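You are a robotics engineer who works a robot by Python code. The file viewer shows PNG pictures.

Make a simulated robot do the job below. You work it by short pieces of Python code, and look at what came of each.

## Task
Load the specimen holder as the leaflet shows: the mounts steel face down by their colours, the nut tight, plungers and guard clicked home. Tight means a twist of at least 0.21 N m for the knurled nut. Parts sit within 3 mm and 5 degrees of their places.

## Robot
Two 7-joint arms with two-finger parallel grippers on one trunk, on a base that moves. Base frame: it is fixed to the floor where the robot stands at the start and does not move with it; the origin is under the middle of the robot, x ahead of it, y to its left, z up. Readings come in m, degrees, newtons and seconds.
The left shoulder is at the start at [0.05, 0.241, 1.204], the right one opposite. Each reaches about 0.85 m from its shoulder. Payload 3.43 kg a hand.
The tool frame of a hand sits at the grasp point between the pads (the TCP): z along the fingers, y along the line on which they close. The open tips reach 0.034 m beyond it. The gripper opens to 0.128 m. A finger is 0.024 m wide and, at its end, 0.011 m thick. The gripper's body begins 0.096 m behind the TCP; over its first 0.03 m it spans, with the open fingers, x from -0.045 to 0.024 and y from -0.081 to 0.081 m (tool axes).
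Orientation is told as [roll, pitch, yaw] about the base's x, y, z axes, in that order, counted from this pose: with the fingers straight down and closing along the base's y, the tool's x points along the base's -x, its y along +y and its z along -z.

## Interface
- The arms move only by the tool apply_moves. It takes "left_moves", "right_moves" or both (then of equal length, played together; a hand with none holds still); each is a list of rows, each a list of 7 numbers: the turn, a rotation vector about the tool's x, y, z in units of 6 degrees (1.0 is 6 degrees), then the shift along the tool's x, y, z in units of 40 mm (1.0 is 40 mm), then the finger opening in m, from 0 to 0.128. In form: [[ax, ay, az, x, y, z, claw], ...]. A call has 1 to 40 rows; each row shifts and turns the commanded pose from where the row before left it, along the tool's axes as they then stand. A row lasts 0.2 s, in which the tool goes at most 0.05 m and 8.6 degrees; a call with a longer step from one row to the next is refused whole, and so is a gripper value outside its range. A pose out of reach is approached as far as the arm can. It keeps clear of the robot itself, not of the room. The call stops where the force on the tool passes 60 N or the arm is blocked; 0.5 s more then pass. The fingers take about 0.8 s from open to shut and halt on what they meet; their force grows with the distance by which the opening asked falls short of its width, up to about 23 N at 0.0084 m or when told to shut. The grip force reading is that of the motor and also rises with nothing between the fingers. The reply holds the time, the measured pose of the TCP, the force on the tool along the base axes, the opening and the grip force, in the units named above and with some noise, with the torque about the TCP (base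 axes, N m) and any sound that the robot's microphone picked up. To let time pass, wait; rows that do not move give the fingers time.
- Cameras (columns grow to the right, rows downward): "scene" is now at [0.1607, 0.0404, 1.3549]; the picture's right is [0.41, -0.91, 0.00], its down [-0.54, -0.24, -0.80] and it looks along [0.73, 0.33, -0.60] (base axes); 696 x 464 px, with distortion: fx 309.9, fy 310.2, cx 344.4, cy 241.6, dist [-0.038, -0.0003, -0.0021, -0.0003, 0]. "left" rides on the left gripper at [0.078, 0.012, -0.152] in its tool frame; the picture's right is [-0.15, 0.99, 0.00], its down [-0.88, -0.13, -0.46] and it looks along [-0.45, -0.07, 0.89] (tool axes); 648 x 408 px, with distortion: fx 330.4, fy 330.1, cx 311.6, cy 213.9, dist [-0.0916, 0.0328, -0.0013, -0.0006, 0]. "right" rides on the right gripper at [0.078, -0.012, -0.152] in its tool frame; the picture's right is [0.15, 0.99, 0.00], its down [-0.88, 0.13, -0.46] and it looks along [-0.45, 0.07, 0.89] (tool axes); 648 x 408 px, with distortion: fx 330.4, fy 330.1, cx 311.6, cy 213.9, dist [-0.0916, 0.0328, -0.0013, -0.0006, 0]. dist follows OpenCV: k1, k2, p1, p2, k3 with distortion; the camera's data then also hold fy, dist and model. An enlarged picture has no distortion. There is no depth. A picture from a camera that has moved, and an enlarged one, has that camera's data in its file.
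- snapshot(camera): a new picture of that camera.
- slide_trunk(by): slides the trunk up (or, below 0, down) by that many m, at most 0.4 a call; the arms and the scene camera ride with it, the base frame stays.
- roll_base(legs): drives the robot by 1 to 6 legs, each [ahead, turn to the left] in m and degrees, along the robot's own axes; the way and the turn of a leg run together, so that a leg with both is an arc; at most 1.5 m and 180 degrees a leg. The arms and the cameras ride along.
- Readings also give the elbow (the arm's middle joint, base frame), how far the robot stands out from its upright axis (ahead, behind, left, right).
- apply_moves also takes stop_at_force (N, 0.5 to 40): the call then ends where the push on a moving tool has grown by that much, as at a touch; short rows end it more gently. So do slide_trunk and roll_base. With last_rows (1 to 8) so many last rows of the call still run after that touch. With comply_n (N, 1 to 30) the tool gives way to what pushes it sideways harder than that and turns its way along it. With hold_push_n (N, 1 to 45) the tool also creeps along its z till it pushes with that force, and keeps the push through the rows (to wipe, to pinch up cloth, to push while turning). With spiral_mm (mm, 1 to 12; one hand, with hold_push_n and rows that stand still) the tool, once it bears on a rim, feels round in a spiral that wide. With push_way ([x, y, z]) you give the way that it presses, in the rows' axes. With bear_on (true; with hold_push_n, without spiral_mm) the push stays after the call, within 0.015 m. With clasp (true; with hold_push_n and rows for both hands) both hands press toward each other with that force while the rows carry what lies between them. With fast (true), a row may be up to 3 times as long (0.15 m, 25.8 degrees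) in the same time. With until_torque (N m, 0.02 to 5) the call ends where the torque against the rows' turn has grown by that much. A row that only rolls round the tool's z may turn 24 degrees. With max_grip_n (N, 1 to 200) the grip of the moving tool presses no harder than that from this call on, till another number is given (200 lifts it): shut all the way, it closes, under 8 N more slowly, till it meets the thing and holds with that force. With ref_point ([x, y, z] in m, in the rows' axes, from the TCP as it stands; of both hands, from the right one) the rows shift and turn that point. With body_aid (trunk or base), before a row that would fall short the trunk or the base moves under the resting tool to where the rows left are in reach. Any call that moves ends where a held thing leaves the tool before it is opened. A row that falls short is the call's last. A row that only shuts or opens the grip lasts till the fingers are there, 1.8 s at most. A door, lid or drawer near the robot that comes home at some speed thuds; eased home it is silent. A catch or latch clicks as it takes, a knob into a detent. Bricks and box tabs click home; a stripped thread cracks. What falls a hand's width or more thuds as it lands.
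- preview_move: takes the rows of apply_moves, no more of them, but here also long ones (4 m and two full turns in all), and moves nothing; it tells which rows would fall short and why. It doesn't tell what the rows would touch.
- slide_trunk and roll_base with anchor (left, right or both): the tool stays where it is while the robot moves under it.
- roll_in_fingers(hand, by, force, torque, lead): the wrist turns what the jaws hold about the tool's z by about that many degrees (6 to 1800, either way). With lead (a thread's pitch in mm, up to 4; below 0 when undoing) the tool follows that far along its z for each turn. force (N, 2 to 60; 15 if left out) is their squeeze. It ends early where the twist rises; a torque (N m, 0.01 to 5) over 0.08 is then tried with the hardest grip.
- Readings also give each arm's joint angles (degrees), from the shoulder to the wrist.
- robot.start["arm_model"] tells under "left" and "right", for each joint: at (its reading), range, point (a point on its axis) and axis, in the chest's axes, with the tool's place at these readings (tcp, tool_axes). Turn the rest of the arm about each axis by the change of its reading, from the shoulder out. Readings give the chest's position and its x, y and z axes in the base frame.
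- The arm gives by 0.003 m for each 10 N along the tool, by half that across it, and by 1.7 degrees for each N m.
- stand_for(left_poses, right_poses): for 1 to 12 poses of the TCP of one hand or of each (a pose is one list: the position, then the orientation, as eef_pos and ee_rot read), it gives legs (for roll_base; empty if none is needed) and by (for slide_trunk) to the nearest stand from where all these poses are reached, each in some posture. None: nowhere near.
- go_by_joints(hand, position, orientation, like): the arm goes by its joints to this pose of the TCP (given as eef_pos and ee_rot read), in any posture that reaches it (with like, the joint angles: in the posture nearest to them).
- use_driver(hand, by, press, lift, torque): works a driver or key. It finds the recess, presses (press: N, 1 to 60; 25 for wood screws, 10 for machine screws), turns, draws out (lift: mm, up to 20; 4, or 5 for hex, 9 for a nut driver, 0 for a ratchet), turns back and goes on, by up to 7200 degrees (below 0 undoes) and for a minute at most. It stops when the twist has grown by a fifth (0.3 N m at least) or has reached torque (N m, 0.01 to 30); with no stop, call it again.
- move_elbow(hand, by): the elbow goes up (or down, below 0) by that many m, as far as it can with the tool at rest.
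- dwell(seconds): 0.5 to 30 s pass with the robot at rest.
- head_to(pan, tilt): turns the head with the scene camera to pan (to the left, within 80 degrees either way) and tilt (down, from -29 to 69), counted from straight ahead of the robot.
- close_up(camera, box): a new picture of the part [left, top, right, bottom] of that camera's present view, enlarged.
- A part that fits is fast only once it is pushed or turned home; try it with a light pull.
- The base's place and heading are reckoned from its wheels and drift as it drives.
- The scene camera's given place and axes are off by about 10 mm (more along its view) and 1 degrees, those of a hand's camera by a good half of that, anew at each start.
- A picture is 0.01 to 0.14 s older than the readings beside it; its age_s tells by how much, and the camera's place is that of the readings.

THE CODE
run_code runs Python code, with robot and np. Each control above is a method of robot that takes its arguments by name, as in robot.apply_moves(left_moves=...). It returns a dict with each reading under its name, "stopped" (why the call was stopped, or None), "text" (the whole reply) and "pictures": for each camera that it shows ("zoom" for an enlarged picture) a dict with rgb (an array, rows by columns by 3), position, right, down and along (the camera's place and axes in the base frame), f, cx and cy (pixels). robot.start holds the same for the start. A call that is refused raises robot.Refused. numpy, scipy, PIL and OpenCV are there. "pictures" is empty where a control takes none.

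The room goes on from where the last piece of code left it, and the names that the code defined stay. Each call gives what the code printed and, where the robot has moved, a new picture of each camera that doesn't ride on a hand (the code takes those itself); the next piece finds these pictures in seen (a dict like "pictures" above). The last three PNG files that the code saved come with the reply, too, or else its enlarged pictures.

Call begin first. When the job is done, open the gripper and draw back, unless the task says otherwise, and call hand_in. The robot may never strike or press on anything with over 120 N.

Request:
begin()

```text
The code runs in /workdir/runs/start0.
clock: 0.0
left_eef_pos: [0.2149, 0.3039, 1.2542]
left_ee_rot: [0.0, 0.0, 0.0]
left_contact_force: [-0.6, -0.7, -1.2]
left_moment: [-0.01, 0.0, 0.0]
left_grip_width: 0.1281
left_gripper_force: 0.1
left_joint angles: [21.8, 126.9, 25.9, 120.7, -31.8, 106.3, -138.7]
left_elbow: [-0.0062, 0.4841, 1.39]
right_eef_pos: [0.3049, 0.009, 1.2041]
right_ee_rot: [0.0, 0.0, 0.0]
right_contact_force: [-0.1, 0.4, 0.1]
right_moment: [-0.03, 0.0, -0.03]
right_grip_width: 0.1279
right_gripper_force: 0.0
right_joint angles: [113.7, 9.0, -69.0, 98.6, -61.6, 108.9, -81.2]
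right_elbow: [0.3295, -0.2696, 1.3346]
trunk travel left (down, up): [-0.375, 0.026]
robot x, y, heading: [0.0007, -0.0, -0.3]
stands out: [0.394, 0.28, 0.558, 0.328]
chest position: [-0.0, -0.0011, 1.2036]
chest axes: [[1.0, 0.0, 0.0], [0.0, 1.0, 0.0], [0.0, 0.0, 1.0]]
head pan, tilt: [24.0, 36.6]
at 0 s; pictures: scene
```

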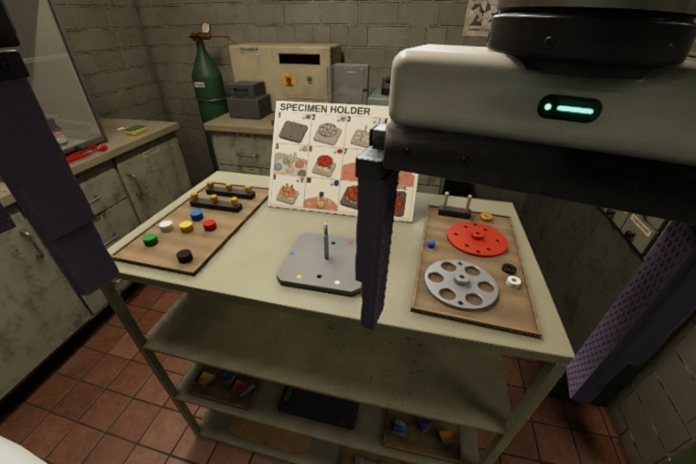

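```python
print(robot.start.keys())
for k,v in robot.start.items():
    if k not in('pictures','text'): print(k,v)
p=robot.start['pictures']['scene']
print({k:v for k,v in p.items() if k!='rgb'})
r=robot.close_up(camera='scene',box=[260,90,430,230])
print(r['text'])
```

```text
dict_keys(['stopped', 'text', 'clock', 'left_eef_pos', 'left_ee_rot', 'left_contact_force', 'left_moment', 'left_grip_width', 'left_gripper_force', 'left_joint angles', 'left_elbow', 'right_eef_pos', 'right_ee_rot', 'right_contact_force', 'right_moment', 'right_grip_width', 'right_gripper_force', 'right_joint angles', 'right_elbow', 'trunk travel left (down, up)', 'robot x, y, heading', 'stands out', 'chest position', 'chest axes', 'head pan, tilt', 'pictures', 'arm_model'])
stopped None
clock 0.0
left_eef_pos [0.2149, 0.3039, 1.2542]
left_ee_rot [0.0, 0.0, 0.0]
left_contact_force [-0.6, -0.7, -1.2]
left_moment [-0.01, 0.0, 0.0]
left_grip_width 0.1281
left_gripper_force 0.1
left_joint angles [21.8, 126.9, 25.9, 120.7, -31.8, 106.3, -138.7]
left_elbow [-0.0062, 0.4841, 1.39]
right_eef_pos [0.3049, 0.009, 1.2041]
right_ee_rot [0.0, 0.0, 0.0]
right_contact_force [-0.1, 0.4, 0.1]
right_moment [-0.03, 0.0, -0.03]
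right_grip_width 0.1279
right_gripper_force 0.0
right_joint angles [113.7, 9.0, -69.0, 98.6, -61.6, 108.9, -81.2]
right_elbow [0.3295, -0.2696, 1.3346]
trunk travel left (down, up) [-0.375, 0.026]
robot x, y, heading [0.0007, -0.0, -0.3]
stands out [0.394, 0.28, 0.558, 0.328]
chest position [-0.0, -0.0011, 1.2036]
chest axes [[1.0, 0.0, 0.0], [0.0, 1.0, 0.0], [0.0, 0.0, 1.0]]
head pan, tilt [24.0, 36.6]
arm_model {'left': {'at': [21.75, 126.93, 25.91, 120.68, -31.81, 106.3, -138.68], 'range': [[-66.0, 170.0], [-23.0, 147.0], [-147.0, 147.0], [2.0, 144.0], [-164.0, 164.0], [-115.0, 115.0], [-172.0, 172.0]], 'point': [[0.05, 0.1768, 0.0], [0.05, 0.2412, 0.0], [0.0293, 0.3155, 0.0519], [-0.0049, 0.4837, 0.1862], [0.0677, 0.4339, 0.2294], [0.2147, 0.3047, 0.2867], [0.2147, 0.3047, 0.2317]], 'axis': [[0.0, -1.0, 0.0], [0.9288, 0.0, 0.3706], [0.2227, -0.7993, -0.5581], [0.6723, 0.5405, -0.5059], [-0.7208, 0.6337, -0.2809], [0.6602, 0.7511, -0.0001], [-0.0001, 0.0002, 1.0]], 'slides': [False, False, False, False, False, False, False], 'tcp': [0.2147, 0.3046, 0.0507], 'tool_axes': [[-1.0, -0.0001, -0.0001], [-0.0001, 1.0, -0.0002], [0.0001, -0.0002, -1.0]]}, 'right': {'at': [113.69, 9.02, -68.99, 98.57, -61.61, 108.87, -81.22], 'range': [[-66.0, 170.0], [-23.0, 147.0], [-147.0, 147.0], [2.0, 144.0], [-164.0, 164.0], [-115.0, 115.0], [-172.0, 172.0]], 'point': [[0.05, -0.1767, 0.0], [0.05, -0.2411, 0.0], [0.1341, -0.2557, 0.0369], [0.3302, -0.2713, 0.1308], [0.3341, -0.1819, 0.1708], [0.3046, 0.0088, 0.2368], [0.3046, 0.0088, 0.1818]], 'axis': [[0.0, -1.0, 0.0], [0.4018, 0.0, -0.9157], [0.9044, -0.1569, 0.3968], [-0.4266, -0.354, 0.8323], [-0.1446, 0.9351, 0.3236], [-0.9883, -0.1528, -0.0002], [0.0002, 0.0002, -1.0]], 'slides': [False, False, False, False, False, False, False], 'tcp':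 [0.3047, 0.0089, 0.0008], 'tool_axes': [[-1.0, -0.0002, -0.0002], [-0.0002, 1.0, 0.0002], [0.0002, 0.0002, -1.0]]}}
{'position': array([0.1607, 0.0404, 1.3549]), 'right': array([ 0.4073, -0.9133,  0.    ]), 'down': array([-0.544 , -0.2426, -0.8032]), 'along': array([ 0.7336,  0.3271, -0.5957]), 'f': 309.9, 'cx': 344.4, 'cy': 241.6, 'fy': 310.2, 'dist': array([-0.038 , -0.0003, -0.0021, -0.0003,  0.    ]), 'model': 'radial', 'age_s': 0.049}
3.26 times; it has an f, cx and cy of its own
at 0 s; pictures: 002_zoom.png
```

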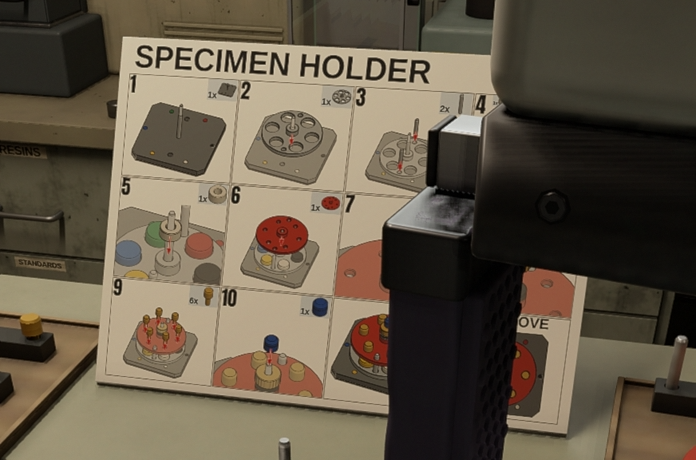

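```python
import numpy as np, cv2
from PIL import Image
from scipy.spatial.transform import Rotation as Rot
R0=np.diag([-1.,1,-1])
S=dict(robot.start)
def upd(r):
    for k,v in r.items():
        if k not in('pictures',): S[k]=v
    return r
def rpy2R(e): return Rot.from_euler('xyz',e,degrees=True).as_matrix()@R0
def R2rpy(R): return Rot.from_matrix(R@R0.T).as_euler('xyz',degrees=True)
def pose(h): return np.array(S[h+'_eef_pos'],float), rpy2R(S[h+'_ee_rot'])
CMD={h:pose(h) for h in('left','right')}
GR={'left':0.128,'right':0.128}
def rows_between(p0,Ra,p1,Rb,g,step=0.04,astep=7.5,n=None):
    rv=Rot.from_matrix(Ra.T@Rb).as_rotvec()
    if n is None:
        n=int(max(1,np.ceil(np.linalg.norm(p1-p0)/step),np.ceil(np.degrees(np.linalg.norm(rv))/astep)))
    rows=[];Rc=Ra.copy()
    for i in range(n):
        d=Rc.T@((p1-p0)/n)
        rows.append(list(np.degrees(rv)/n/6)+list(d/0.04)+[g])
        Rc=Rc@Rot.from_rotvec(rv/n).as_matrix()
    return [[float(x) for x in r] for r in rows]
def st(h):
    print(h,'pos',S[h+'_eef_pos'],'rot',S[h+'_ee_rot'],'F',S[h+'_contact_force'],'M',S[h+'_moment'],'w',S[h+'_grip_width'],'gf',S[h+'_gripper_force'],'stop',S['stopped'],'t',S['clock'])
r=robot.preview_move(right_moves=rows_between(*pose('right'),np.array([0.3,-0.25,1.2]),rpy2R([0,0,0]),0.128))
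print(r['text'])
r=upd(robot.apply_moves(right_moves=rows_between(*pose('right'),np.array([0.3,-0.25,1.2]),rpy2R([0,0,0]),0.128)))
print(r['text'])
```

```text
every row is in reach
clock: 1.9
left_eef_pos: [0.2151, 0.3039, 1.2542]
left_ee_rot: [0.0, 0.0, 0.0]
left_contact_force: [0.5, -0.2, 0.4]
left_moment: [0.01, 0.02, -0.03]
left_grip_width: 0.1281
left_gripper_force: 0.0
left_joint angles: [21.8, 126.9, 25.9, 120.7, -31.8, 106.3, -138.7]
left_elbow: [-0.0062, 0.4841, 1.39]
right_eef_pos: [0.2996, -0.2513, 1.2006]
right_ee_rot: [0.3, 0.0, 0.1]
right_contact_force: [0.6, -0.2, 0.2]
right_moment: [-0.03, 0.02, -0.01]
right_grip_width: 0.1279
right_gripper_force: 0.0
right_joint angles: [127.4, 60.2, -83.4, 119.8, -52.0, 112.3, -111.4]
right_elbow: [0.183, -0.5003, 1.3095]
right joints allow a turn about the tool's z of: [300.0, -60.0]
trunk travel left (down, up): [-0.375, 0.026]
robot x, y, heading: [0.0007, -0.0, -0.3]
stands out: [0.344, 0.28, 0.559, 0.563]
chest position: [0.0002, -0.0011, 1.2039]
chest axes: [[1.0, 0.0, -0.0002], [0.0, 1.0, 0.0], [0.0002, 0.0, 1.0]]
head pan, tilt: [24.0, 36.6]
at 2 s; pictures: scene
```

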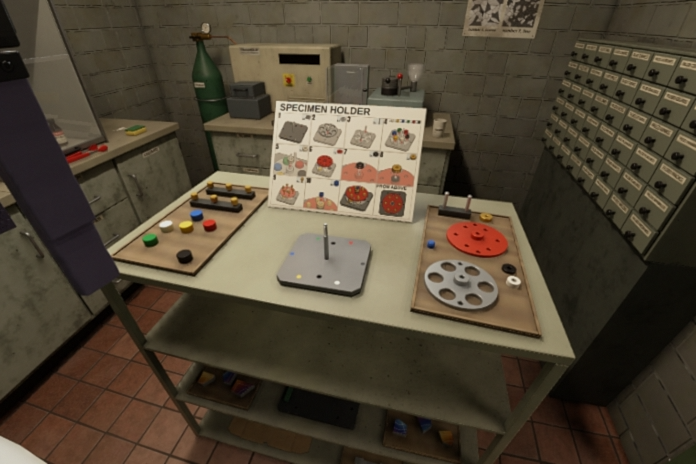

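```python
def zoom(cam,box,name=None):
    r=robot.close_up(camera=cam,box=[float(b) for b in box])
    p=r['pictures']['zoom']
    if name: Image.fromarray(p['rgb']).save(name+'.png')
    return p
zoom('scene',[262,95,432,225]);zoom('scene',[268,108,358,168]);zoom('scene',[340,112,430,172])
```

```text
at 2 s; pictures: 006_zoom.png, 007_zoom.png, 008_zoom.png
```

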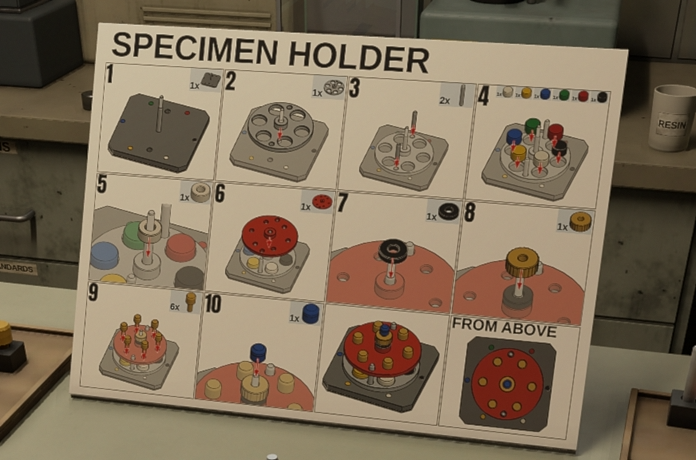

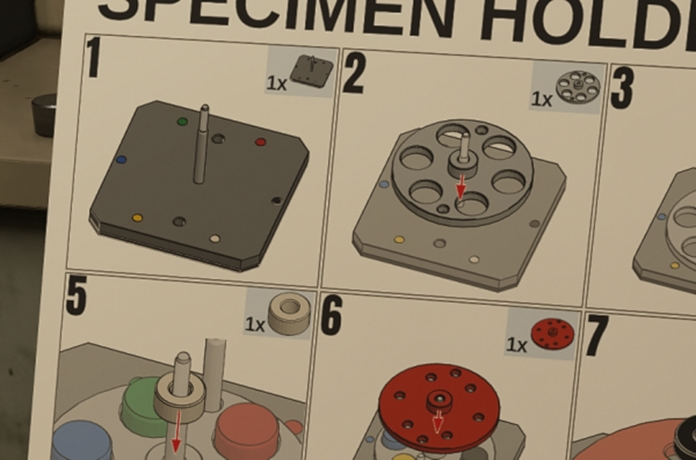

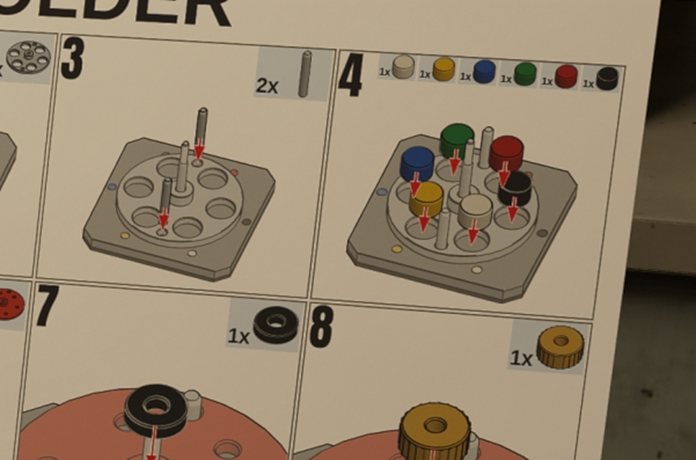

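```python
zoom('scene',[262,143,358,213]);zoom('scene',[332,148,428,222]);zoom('scene',[410,180,550,340])
```

```text
at 2 s; pictures: 009_zoom.png, 010_zoom.png, 011_zoom.png
```

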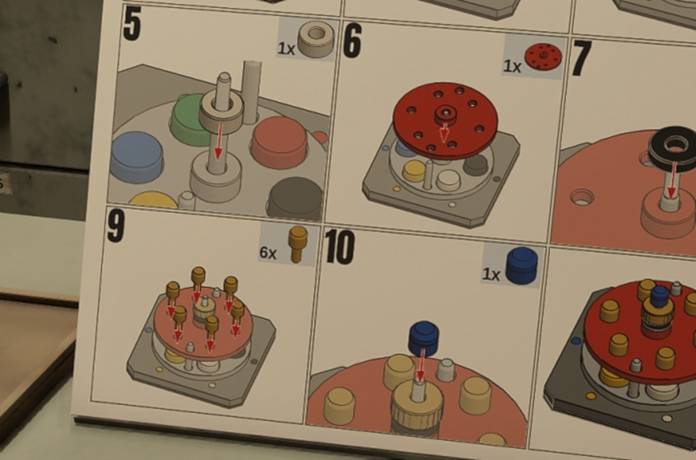

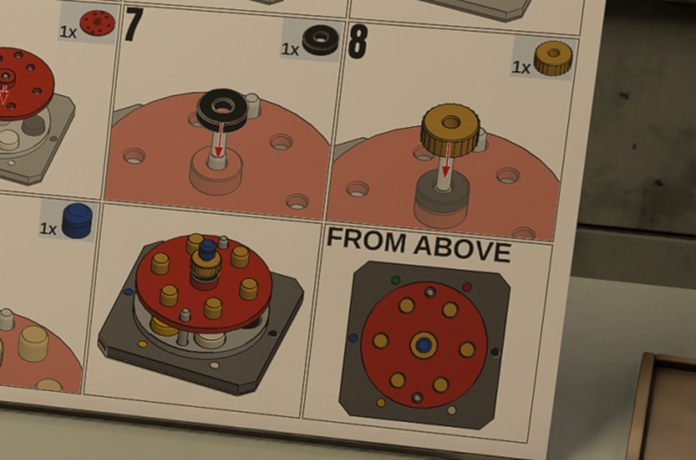

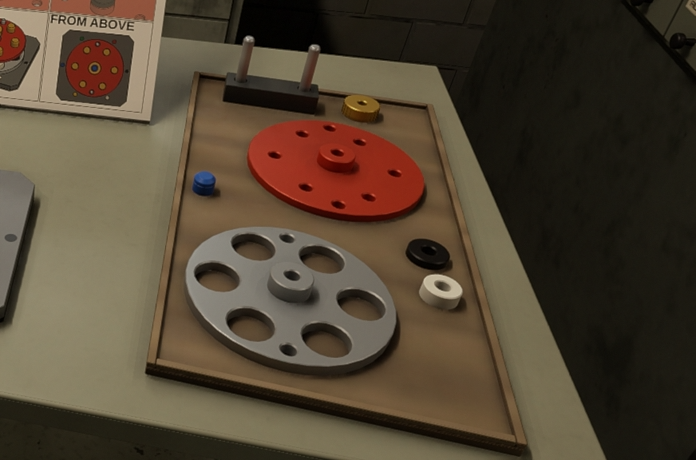

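```python
zoom('scene',[270,215,385,300]);zoom('scene',[110,170,280,285]);zoom('scene',[135,200,225,270])
```

```text
at 2 s; pictures: 012_zoom.png, 013_zoom.png, 014_zoom.png
```

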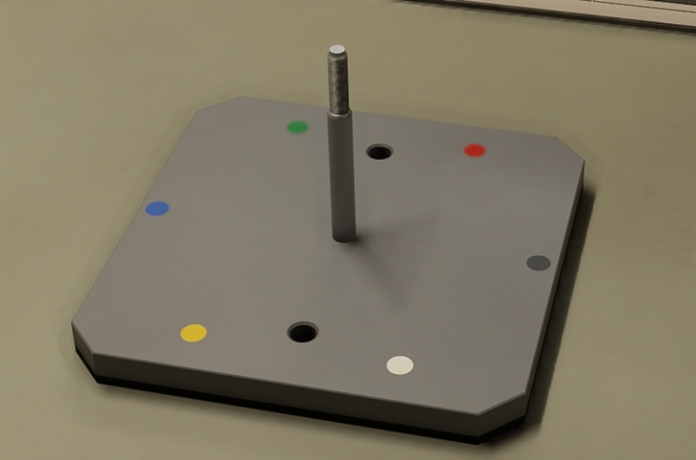

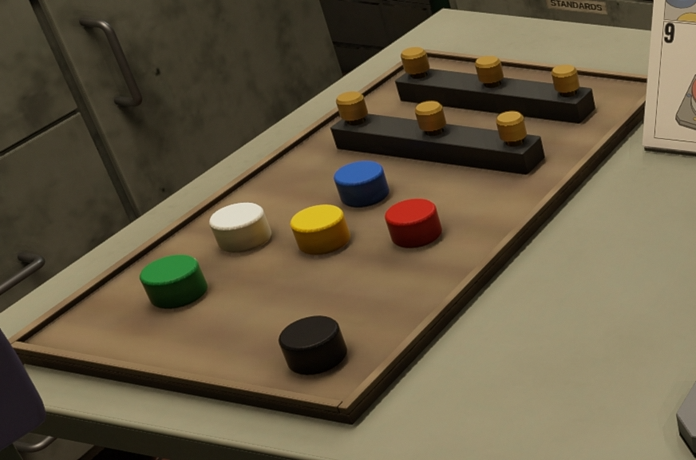

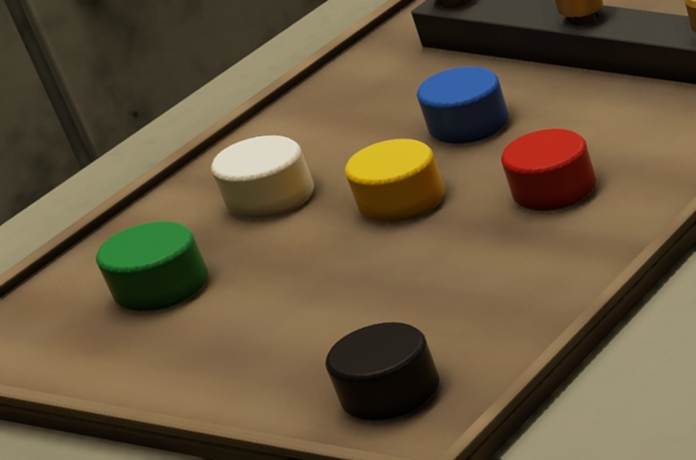

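```python
def snap(cam,name=None):
    r=robot.snapshot(camera=cam)
    p=r['pictures'][cam]
    if name: Image.fromarray(p['rgb']).save(name+'.png')
    return p
def ray(p,u,v):
    K=np.array([[p['f'],0,p['cx']],[0,p.get('fy',p['f']),p['cy']],[0,0,1]],float)
    d=p.get('dist')
    if d is not None:
        x,y=cv2.undistortPointsIter(np.array([[[u,v]]],float),K,np.array(d,float),None,None,(3,50,1e-9))[0,0]
    else:
        x=(u-K[0,2])/K[0,0];y=(v-K[1,2])/K[1,1]
    w=np.array(p['right'])*x+np.array(p['down'])*y+np.array(p['along'])
    return np.array(p['position'],float),w/np.linalg.norm(w)
def onz(p,u,v,z):
    o,w=ray(p,u,v);return o+w*(z-o[2])/w[2]
def proj(p,X):
    X=np.atleast_2d(np.array(X,float))-p['position']
    x=X@p['right']/(X@p['along']);y=X@p['down']/(X@p['along'])
    d=p.get('dist')
    if d is not None:
        r2=x*x+y*y;k=1+d[0]*r2+d[1]*r2*r2+d[4]*r2**3
        x,y=x*k+2*d[2]*x*y+d[3]*(r2+2*x*x),y*k+d[2]*(r2+2*y*y)+2*d[3]*x*y
    return np.squeeze(np.c_[x*p['f']+p['cx'],y*p.get('fy',p['f'])+p['cy']])
def tri(obs):
    A=np.zeros((3,3));b=np.zeros(3);rs=[ray(*o) for o in obs]
    for o,w in rs:
        M=np.eye(3)-np.outer(w,w);A+=M;b+=M@o
    X=np.linalg.solve(A,b)
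    return X,[float(np.linalg.norm(np.cross(X-o,w))) for o,w in rs]
pr=snap('right','r');pl=snap('left','l');ps=snap('scene')
for p in(pr,pl):print({k:v for k,v in p.items() if k!='rgb'})
```

```text
{'position': array([ 0.2215, -0.264 ,  1.3541]), 'right': array([-0.1463,  0.9893,  0.0042]), 'down': array([0.8803, 0.1283, 0.4567]), 'along': array([ 0.4513,  0.0705, -0.8896]), 'f': 330.4, 'cx': 311.6, 'cy': 213.9, 'fy': 330.1, 'dist': array([-0.0916,  0.0328, -0.0013, -0.0006,  0.    ]), 'model': 'radial', 'age_s': 0.037}
{'position': array([0.1379, 0.3157, 1.4064]), 'right': array([ 1.468e-01,  9.891e-01, -7.000e-04]), 'down': array([ 0.8807, -0.1303,  0.4553]), 'along': array([ 0.4503, -0.0674, -0.8903]), 'f': 330.4, 'cx': 311.6, 'cy': 213.9, 'fy': 330.1, 'dist': array([-0.0916,  0.0328, -0.0013, -0.0006,  0.    ]), 'model': 'radial', 'age_s': 0.054}
at 2 s; pictures: r.png, l.png
```

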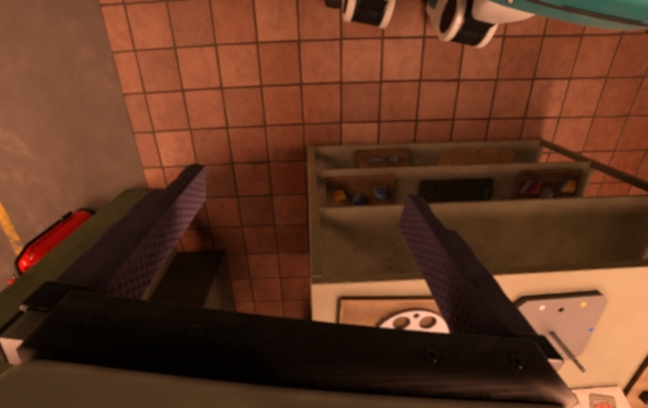

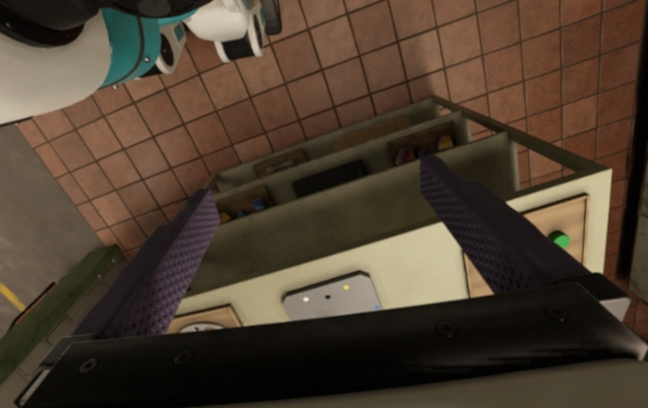

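```python
print(tri([(pr,556,307),(pl,306,299),(ps,337,282.5)]))
print(tri([(pr,585,305),(pl,346.5,287.5),(ps,298.5,276.5)]))
print(tri([(pr,570.5,309.5),(pl,327.5,297),(ps,319,276.5)]))
z=tri([(pr,556,307),(pl,306,299),(ps,337,282.5)])[0][2]
for n,(u,v) in dict(post=(326,260),grey=(462,284),red=(478,238),green=(150,240),black=(184,256),blue=(197,215),plung=(247,188),plung2=(208,185),pins=(455,212),nut=(486,216),white=(513,282),tabFR=(574,358),tabFL=(104,270),tabBR=(514,203),leafL=(268,207),leafR=(414,222)).items(): print(n,onz(ps,u,v,z).round(3))
```

```text
(array([0.56519157, 0.23982745, 0.92080985]), [0.0025848573680121445, 0.0020172910407110257, 0.0029548179394203408])
(array([0.56637795, 0.32353718, 0.90175104]), [0.004550446684281366, 0.0036335209518883822, 0.004538293924632509])
(array([0.57286963, 0.28219436, 0.91371506]), [0.002432285891796707, 0.0016429874257819863, 0.000857578933603939])
post [0.618 0.288 0.921]
grey [0.661 0.006 0.921]
red [ 0.839 -0.009  0.921]
green [0.51  0.708 0.921]
black [0.5   0.584 0.921]
blue [0.643 0.689 0.921]
plung [0.826 0.666 0.921]
plung2 [0.793 0.793 0.921]
pins [0.941 0.059 0.921]
nut [ 0.954 -0.02   0.921]
white [ 0.709 -0.089  0.921]
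tabFR [ 0.56  -0.182  0.921]
tabFL [0.392 0.706 0.921]
tabBR [ 1.062 -0.09   0.921]
leafL [0.756 0.538 0.921]
leafR [0.846 0.15  0.921]
at 2 s; pictures: none, as the robot has not moved
```

```python
print(onz(pr,368,27,0.1),onz(pr,470,46,0.1),onz(pr,560,25,0.25),onz(pl,240,60,0.1))
print('table leg floor',onz(pr,309,146,0.0),onz(pl,437,97,0.0),onz(pl,215,175,0.0))
print('table corners',onz(pr,312,283,0.9),onz(pl,611,169,0.9),onz(ps,574,358,0.9),onz(ps,514,203,0.9))
for pts in ([[0.62,0.29,0.95,0,0,11],[0.66,0.0,0.93,0,0,11],[0.95,0.05,0.95,0,0,11],[0.97,-0.03,0.93,0,0,11]],):
    print(robot.stand_for(right_poses=pts))
print(robot.stand_for(left_poses=[[0.62,0.29,0.95,0,0,11],[0.5,0.6,0.93,0,0,11],[0.84,0.68,0.95,0,0,11],[0.8,0.8,0.95,0,0,11]]))
r=upd(robot.apply_moves(right_moves=rows_between(*pose('right'),np.array([0.2,-0.3,1.25]),rpy2R([0,0,0]),0.128)))
print(r['text'])
```

```text
[ 0.12721352 -0.07957788  0.1       ] [0.12515587 0.28741355 0.1       ] [0.03228182 0.47943532 0.25      ] [0.13628316 0.05106904 0.1       ]
table leg floor [ 0.5942435  -0.21411736  0.        ] [0.38912186 0.80087048 0.        ] [ 0.58851014 -0.19593392  0.        ]
table corners [ 0.58561401 -0.2075093   0.9       ] [0.38449329 0.79419815 0.9       ] [ 0.57871155 -0.19272559  0.9       ] [ 1.10517276 -0.09604074  0.9       ]
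{'stopped': None, 'text': 'legs: [[0.0, -18.4], [0.2372, 0.0], [0.0, 78.4]]\nby: 0.0', 'legs': [[0.0, -18.4], [0.2372, 0.0], [0.0, 78.4]], 'by': 0.0, 'pictures': {}}
{'stopped': None, 'text': 'legs: [[0.0, 71.6], [0.4743, 0.0], [0.0, -101.6]]\nby: -0.2', 'legs': [[0.0, 71.6], [0.4743, 0.0], [0.0, -101.6]], 'by': -0.2, 'pictures': {}}
clock: 3.2
left_eef_pos: [0.2152, 0.3039, 1.2541]
left_ee_rot: [0.0, 0.0, 0.0]
left_contact_force: [-0.3, 1.1, -0.2]
left_moment: [0.02, 0.04, -0.01]
left_grip_width: 0.1281
left_gripper_force: 0.0
left_joint angles: [21.8, 126.9, 25.8, 120.8, -31.9, 106.2, -138.6]
left_elbow: [-0.0062, 0.4841, 1.39]
right_eef_pos: [0.2146, -0.2907, 1.2427]
right_ee_rot: [0.2, 0.0, 0.0]
right_contact_force: [-0.1, -0.2, -0.5]
right_moment: [-0.03, 0.01, 0.01]
right_grip_width: 0.1279
right_gripper_force: 0.0
right_joint angles: [169.3, 67.5, -113.2, 123.6, -35.8, 115.2, -117.4]
right_elbow: [0.082, -0.5199, 1.3373]
right hand out of reach, approached as far as the arm can: row 4 (row 4: joint 1, 6 at its end (1 is at the shoulder); short by 0.018 m and 0.0 degrees)
right joints allow a turn about the tool's z of: [290.0, -50.0]
trunk travel left (down, up): [-0.375, 0.026]
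robot x, y, heading: [0.0007, -0.0, -0.3]
stands out: [0.28, 0.28, 0.559, 0.588]
chest position: [-0.0011, -0.0007, 1.2049]
chest axes: [[1.0, 0.0, -0.0003], [0.0, 1.0, 0.0], [0.0003, 0.0, 1.0]]
head pan, tilt: [24.0, 36.6]
at 3 s; pictures: scene
```

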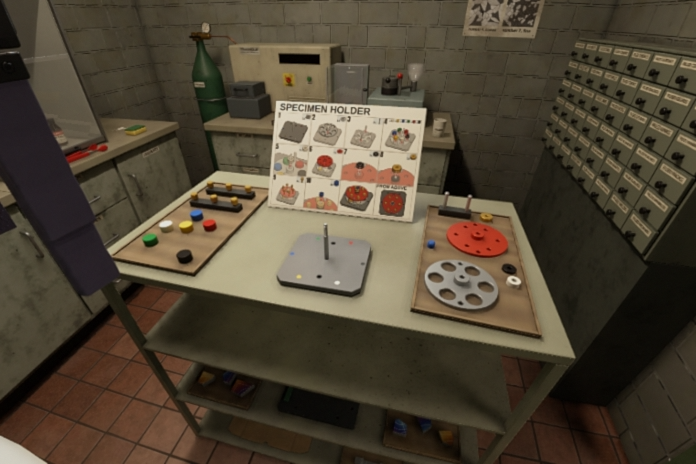

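```python
upd(robot.head_to(pan=80,tilt=35));a=snap('scene','a')
upd(robot.head_to(pan=-80,tilt=35));a=snap('scene','b')
upd(robot.head_to(pan=0,tilt=69));a=snap('scene')
print(a['position'])
```

```text
[0.1314 0.     1.3093]
at 10 s; pictures: scene, a.png, b.png
```

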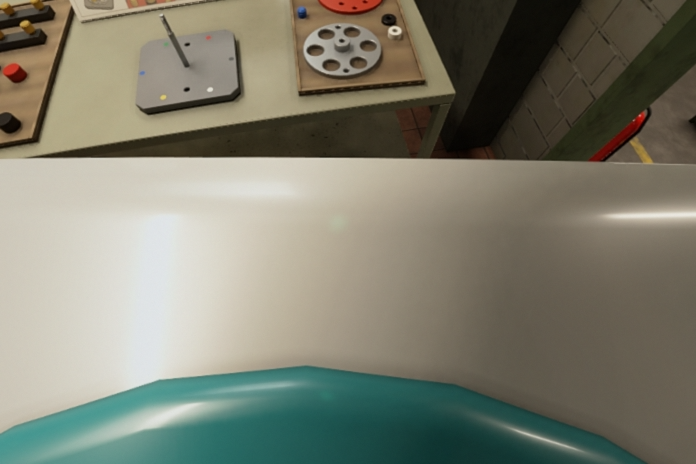

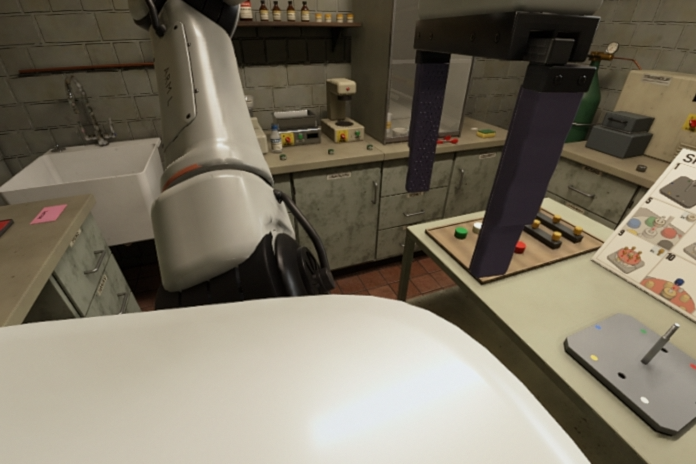

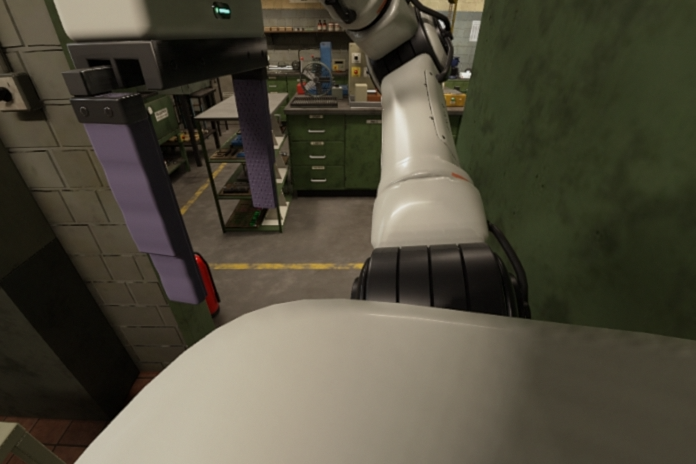

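```python
r=upd(robot.roll_base(legs=[[0,69.5],[0.19,0],[0,-58.0]]));print(r['text'])
upd(robot.head_to(pan=0,tilt=40))
a=snap('left','l');a=snap('right','r')
```

```text
clock: 16.9
left_eef_pos: [0.2139, 0.5162, 1.2548]
left_ee_rot: [-0.1, 0.0, 11.6]
left_contact_force: [-0.4, -0.1, 0.7]
left_moment: [0.0, -0.01, -0.02]
left_grip_width: 0.1281
left_gripper_force: 0.0
left_joint angles: [21.8, 126.8, 25.9, 120.9, -31.8, 106.3, -138.5]
left_elbow: [-0.0413, 0.6502, 1.3897]
right_eef_pos: [0.3333, -0.0662, 1.2432]
right_ee_rot: [-0.1, 0.0, 11.6]
right_contact_force: [0.5, 0.2, -0.6]
right_moment: [0.04, 0.0, 0.0]
right_grip_width: 0.1279
right_gripper_force: 0.1
right_joint angles: [169.1, 67.5, -113.0, 123.6, -35.8, 115.2, -117.2]
right_elbow: [0.2511, -0.3209, 1.3331]
trunk travel left (down, up): [-0.376, 0.025]
robot x, y, heading: [0.0657, 0.1745, 11.5]
stands out: [0.28, 0.28, 0.559, 0.588]
chest position: [0.0638, 0.1745, 1.2035]
chest axes: [[0.9797, 0.2004, 0.0001], [-0.2004, 0.9797, -0.0001], [-0.0001, 0.0001, 1.0]]
head pan, tilt: [0.1, 68.8]
at 18 s; pictures: scene, l.png, r.png
```

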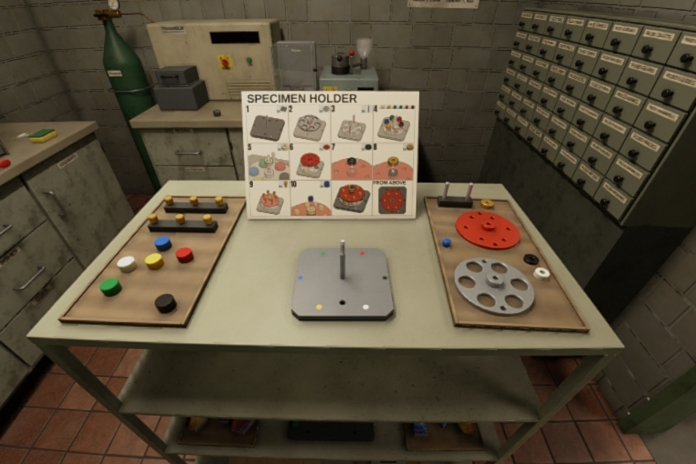

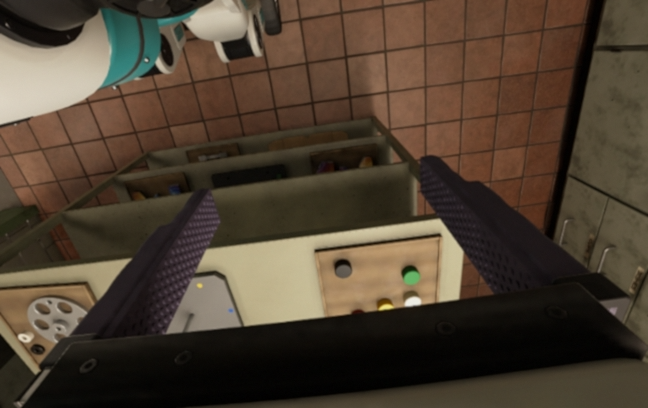

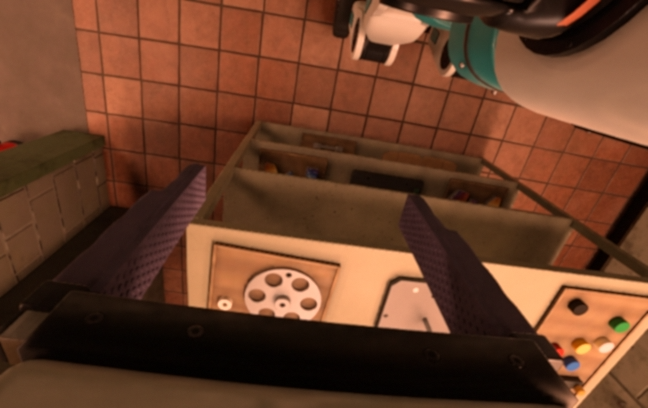

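```python
pl=snap('left');pr=snap('right');ps=snap('scene')
def rel(X):
    x,y,h=S['robot x, y, heading'];h=np.radians(h);d=np.array(X[:2])-[x,y]
    return np.array([d[0]*np.cos(h)+d[1]*np.sin(h),-d[0]*np.sin(h)+d[1]*np.cos(h),X[2]]).round(3)
for z in(0.1,0.2):print([rel(onz(pr,u,v,z)) for u,v in[(378,62),(352,58),(338,35),(445,75)]],[rel(onz(pl,u,v,z)) for u,v in[(240,60),(262,55),(278,32),(175,72)]])
for n,o in dict(hub=[(pr,282.5,303),(pl,62,325),(ps,495,276.5)],white=[(pr,225,303),(pl,25,339),(ps,542,272)],black=[(pr,578,305),(pl,343,269),(ps,165,300)],green=[(pr,620,324),(pl,411,275),(ps,109,285)]).items():
    X,e=tri(o);print(n,X.round(3),rel(X),np.round(e,4))
print([rel(onz(ps,u,v,0.9)) for u,v in[(28,336),(623,348),(502,183),(455,203),(487,205),(168,203),(218,203),(153,222),(208,222),(342,277),(247,217),(416,218)]])
zoom('right',[300,0,480,110])
```

```text
[array([ 0.143, -0.059,  0.1  ]), array([ 0.145, -0.155,  0.1  ]), array([ 0.079, -0.218,  0.1  ]), array([0.145, 0.199, 0.1  ])] [array([0.134, 0.053, 0.1  ]), array([0.13 , 0.136, 0.1  ]), array([0.064, 0.207, 0.1  ]), array([ 0.135, -0.198,  0.1  ])]
[array([ 0.143, -0.077,  0.2  ]), array([ 0.145, -0.166,  0.2  ]), array([ 0.083, -0.224,  0.2  ]), array([0.144, 0.16 , 0.2  ])] [array([0.134, 0.073, 0.2  ]), array([0.13, 0.15, 0.2 ]), array([0.069, 0.215, 0.2  ]), array([ 0.135, -0.158,  0.2  ])]
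hub [0.69  0.002 0.912] [ 0.578 -0.292  0.912] [0.0007 0.0024 0.0027]
white [ 0.739 -0.101  0.906] [ 0.605 -0.404  0.906] [0.0021 0.006  0.0048]
black [0.51  0.595 0.903] [0.518 0.324 0.903] [0.0062 0.0047 0.0102]
green [0.521 0.729 0.901] [0.556 0.453 0.901] [0.0054 0.0061 0.0096]
[array([0.446, 0.545, 0.9  ]), array([ 0.429, -0.457,  0.9  ]), array([ 0.972, -0.462,  0.9  ]), array([ 0.863, -0.291,  0.9  ]), array([ 0.854, -0.375,  0.9  ]), array([0.861, 0.478, 0.9  ]), array([0.86 , 0.341, 0.9  ]), array([0.775, 0.478, 0.9  ]), array([0.775, 0.339, 0.9  ]), array([0.592, 0.008, 0.9  ]), array([0.796, 0.247, 0.9  ]), array([ 0.794, -0.175,  0.9  ])]
at 18 s; pictures: 037_zoom.png
```

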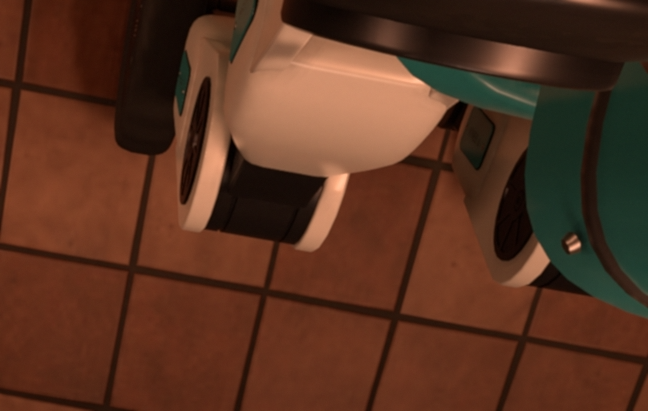

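```python
r=upd(robot.roll_base(legs=[[0.125,0]]));print(S['robot x, y, heading'],S['stopped'])
def W(a,b,z):
    x,y,h=S['robot x, y, heading'];h=np.radians(h)
    return np.array([x+a*np.cos(h)-b*np.sin(h),y+a*np.sin(h)+b*np.cos(h),z])
def mv(h,p=None,R=None,g=None,step=0.04,astep=7.5,n=None,tail=0,quiet=False,check=True,**kw):
    p0,Ra=pose(h)
    p=p0 if p is None else np.array(p,float)
    if R is None: R=Ra
    R=np.array(R,float)
    if R.shape==(3,): R=rpy2R(R)
    if g is not None: GR[h]=g
    rows=rows_between(p0,Ra,p,R,GR[h],step,astep,n)+[[0,0,0,0,0,0,GR[h]]]*tail
    if check:
        t=robot.preview_move(**{h+'_moves':rows[:40]})['text']
        if not t.startswith('every row is in reach'):
            raise RuntimeError('PREVIEW: '+t)
    r=upd(robot.apply_moves(**{h+'_moves':rows},**kw))
    ex=[l for l in r['text'].split('\n') if not any(l.startswith(x) for x in('clock','left_','right_','trunk tr','robot x','stands','chest','head pan','left joints allow','right joints allow'))]
    if ex: print('  >>',ex)
    if not quiet: st(h)
    return r
mv('right',W(0.40,-0.15,1.15),[0,0,11.5])
mv('right',W(0.45,0.0,1.09),[0,0,11.5])
print(S['right_joint angles'])
p=snap('right','r')
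```

```text
[0.1842, 0.1987, 11.7] None
right pos [0.6074, 0.134, 1.1499] rot [-0.2, 0.1, 11.6] F [-0.3, -0.1, 0.1] M [-0.02, 0.0, -0.01] w 0.1279 gf 0.0 stop None t 21.8
right pos [0.6237, 0.2899, 1.0914] rot [0.3, -0.3, 11.5] F [-0.7, -0.5, 0.3] M [0.0, -0.01, 0.02] w 0.1279 gf 0.1 stop None t 23.4
[123.1, 8.2, -111.1, 84.1, -55.4, 79.9, -113.3]
at 23 s; pictures: scene, r.png
```

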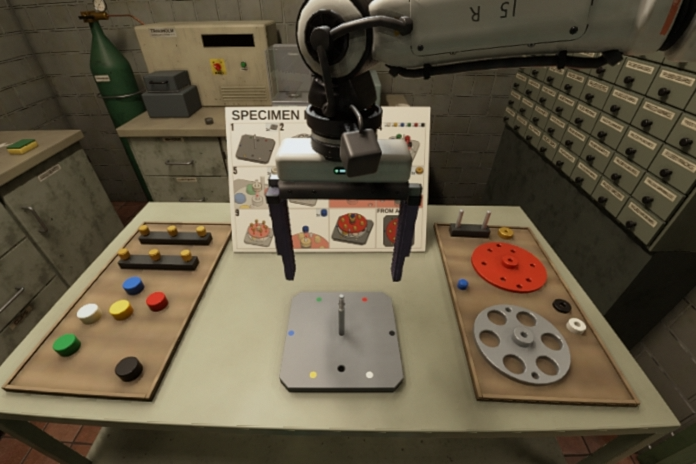

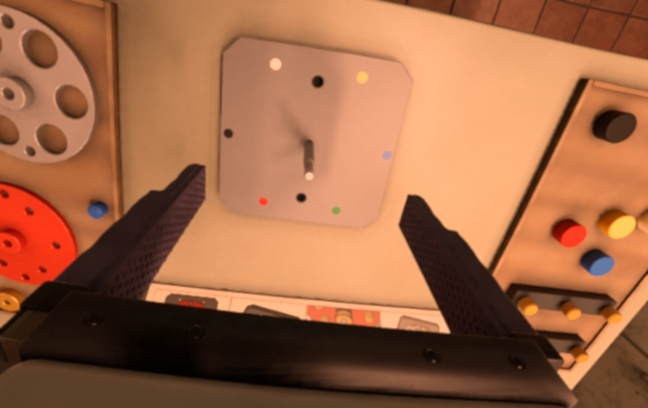

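```python
z=zoom('right',[200,25,430,240]);print({k:v for k,v in z.items() if k!='rgb'});print({k:v for k,v in p.items() if k!='rgb'});print(z['rgb'].shape)
D0={n:onz(p,u,v,0.915) for n,(u,v) in dict(white=(275.5,64),yellow=(362.5,77.5),blue=(387,155),green=(336,210.5),red=(263.5,201.5),black=(228.5,133),h1=(318,81.5),h2=(301,198)).items()}
for n in D0:print(n,D0[n].round(4),proj(z,D0[n]).round(1))
```

```text
{'position': array([0.5495, 0.2611, 1.2433]), 'right': array([-0.3423,  0.9396,  0.0014]), 'down': array([0.8355, 0.3036, 0.4581]), 'along': array([ 0.4299,  0.158 , -0.889 ]), 'f': 610.0, 'cx': 316.9, 'cy': 361.5, 'age_s': 0.04}
{'position': array([0.5495, 0.2611, 1.2433]), 'right': array([-0.3423,  0.9396,  0.0014]), 'down': array([0.8355, 0.3036, 0.4581]), 'along': array([ 0.4299,  0.158 , -0.889 ]), 'f': 330.4, 'cx': 311.6, 'cy': 213.9, 'fy': 330.1, 'dist': array([-0.0916,  0.0328, -0.0013, -0.0006,  0.    ]), 'model': 'radial', 'age_s': 0.04}
(411, 648, 3)
white [0.5739 0.2353 0.915 ] [249.2  79.7]
yellow [0.5573 0.3151 0.915 ] [412.5 105.4]
blue [0.6175 0.3691 0.915 ] [457.2 251.8]
green [0.695  0.3435 0.915 ] [362.  355.2]
red [0.7119 0.2646 0.915 ] [228.  338.5]
black [0.651  0.2101 0.915 ] [162.  210.5]
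h1 [0.5751 0.2773 0.915 ] [329.  113.6]
h2 [0.6939 0.3019 0.915 ] [297.4 332.1]
at 23 s; pictures: 045_zoom.png
```

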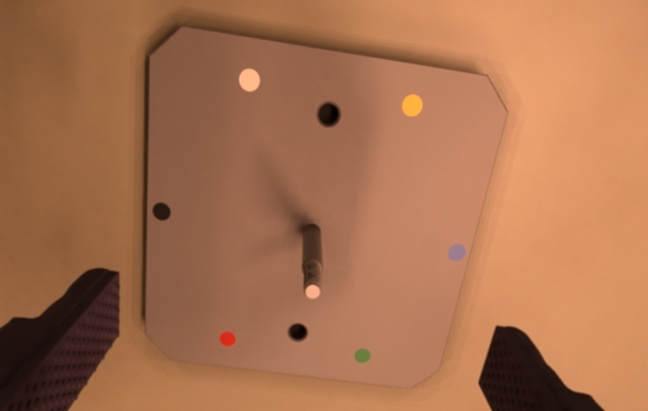

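```python
def blob(p,uv,rad):
    im=p['rgb'].astype(float);H,Wd=im.shape[:2];u,v=uv;R=int(rad*3+4)
    u0,v0=int(round(u)),int(round(v))
    if u0-R<0 or v0-R<0 or u0+R>=Wd or v0+R>=H: 
        if u0-rad*1.6<0 or v0-rad*1.6<0 or u0+rad*1.6>=Wd or v0+rad*1.6>=H: return None
    x0,y0=max(0,u0-R),max(0,v0-R);w=im[y0:v0+R+1,x0:u0+R+1]
    bg=np.median(w.reshape(-1,3),0);d=cv2.GaussianBlur(np.linalg.norm(w-bg,axis=2),(0,0),0.7)
    best=None
    for th in np.arange(12,130,4):
        n,lab,stt,cen=cv2.connectedComponentsWithStats((d>th).astype(np.uint8))
        for i in range(1,n):
            x,y,ww,hh,A=stt[i]
            if x==0 or y==0 or x+ww>=w.shape[1] or y+hh>=w.shape[0]: continue
            if A<0.3*np.pi*rad**2 or A>2*np.pi*rad**2 or A/(ww*hh)<0.6: continue
            pk=np.percentile(d[lab==i],80)
            dist=np.hypot(cen[i][0]+x0-u,cen[i][1]+y0-v)
            sc=abs(th/pk-0.5)+dist/rad*0.1
            if best is None or sc<best[0]: best=(sc,lab==i,pk)
    if best is None or best[0]>0.45: return None
    m=cv2.dilate(best[1].astype(np.uint8),np.ones((3,3)))>0
    wt=np.clip((d/best[2]-0.3)/0.4,0,1)*m
    yy,xx=np.mgrid[:w.shape[0],:w.shape[1]]
    return np.array([(wt*xx).sum()/wt.sum()+x0,(wt*yy).sum()/wt.sum()+y0])
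DOTS=['white','yellow','blue','green','red','black']
def finddots(p,D,names=None):
    out={}
    for n in (names or D):
        uv=proj(p,D[n]);rad=0.005*p['f']/((D[n]-p['position'])@p['along'])
        c=blob(p,uv,rad)
        if c is not None: out[n]=c
    return out
CAL={'right':[],'left':[]}
def calshot(h):
    p=snap(h);CAL[h].append((p,pose(h)));return p
calshot('right');print(finddots(p,D0))
C=np.mean([D0[n] for n in DOTS],0);print(C,rel(C))
for off,e in [((0,0,1.08),(0,0,50)),((0,0,1.08),(0,0,-35)),((0,0,1.08),(0,0,-85)),((-0.03,-0.03,1.09),(0,0,-130)),((-0.02,-0.02,1.15),(0,0,-60)),((-0.03,-0.02,1.08),(12,-15,-20)),((-0.05,-0.04,1.08),(0,-22,11)),((0.0,-0.06,1.10),(18,0,11)),((-0.02,0.02,1.12),(-10,0,11)),((-0.06,-0.05,1.16),(0,0,11))]:
    try:
        mv('right',[C[0]+off[0],C[1]+off[1],off[2]],e,tail=2,quiet=True)
        p=calshot('right');f=finddots(p,D0);print(e,S['right_ee_rot'],len(f),[ (n,(f[n]-proj(p,D0[n])).round(1).tolist()) for n in f][:3])
    except RuntimeError as ex: print(e,ex)
def sheet(ims,name,cols=3,scale=1.0):
    ims=[cv2.resize(i,None,fx=scale,fy=scale,interpolation=cv2.INTER_AREA) if scale!=1 else i for i in ims]
    h=max(i.shape[0] for i in ims);w=max(i.shape[1] for i in ims);rows=-(-len(ims)//cols)
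    o=np.zeros((rows*h,cols*w,3),np.uint8)
    for k,i in enumerate(ims):o[k//cols*h:k//cols*h+i.shape[0],k%cols*w:k%cols*w+i.shape[1]]=i
    Image.fromarray(o).save(name+'.png')
sheet([c[0]['rgb'] for c in CAL['right']],'s',4,0.5)
```

```text
{'white': array([275.24410374,  63.70872306]), 'yellow': array([361.87995277,  77.03378588]), 'blue': array([386.38955403, 154.77526062]), 'green': array([335.72347724, 210.1564236 ]), 'red': array([262.81590162, 201.06765592]), 'black': array([227.83795696, 132.94121861]), 'h1': array([317.46896143,  81.32493024]), 'h2': array([300.73597302, 197.26388102])}
[0.63443908 0.28961136 0.915     ] [ 0.459 -0.002  0.915]
(0, 0, 50) [-0.1, 0.0, 49.8] 8 [('white', [4.1, 8.0]), ('yellow', [2.8, 6.8]), ('blue', [2.3, 5.9])]
(0, 0, -35) [-0.3, 0.0, -35.0] 8 [('white', [-7.6, -0.7]), ('yellow', [-8.1, -0.4]), ('blue', [-7.6, -0.1])]
(0, 0, -85) [-0.1, 0.3, -85.0] 8 [('white', [-11.7, 2.4]), ('yellow', [-12.7, 3.2]), ('blue', [-13.0, 3.5])]
(0, 0, -130) [0.1, -0.1, -130.0] 0 []
(0, 0, -60) [0.3, 0.2, -59.7] 8 [('white', [-9.1, 1.1]), ('yellow', [-9.6, 1.2]), ('blue', [-9.2, 1.4])]
(12, -15, -20) [11.8, -14.8, -20.0] 7 [('white', [-2.0, 1.8]), ('yellow', [-1.5, 1.4]), ('blue', [-1.0, 1.8])]
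(0, -22, 11) [-0.1, -22.1, 11.2] 8 [('white', [0.2, 6.1]), ('yellow', [-0.1, 6.1]), ('blue', [-0.5, 5.5])]
(18, 0, 11) [18.2, 0.0, 10.9] 8 [('white', [2.3, 0.4]), ('yellow', [1.2, 0.2]), ('blue', [0.8, 0.0])]
(-10, 0, 11) [-10.3, -0.2, 10.8] 8 [('white', [-2.5, 0.3]), ('yellow', [-2.7, 0.4]), ('blue', [-2.7, 0.8])]
(0, 0, 11) [0.2, 0.3, 10.9] 8 [('white', [-1.8, -0.1]), ('yellow', [-2.1, -0.3]), ('blue', [-2.1, 0.0])]
at 42 s; pictures: scene, s.png
```

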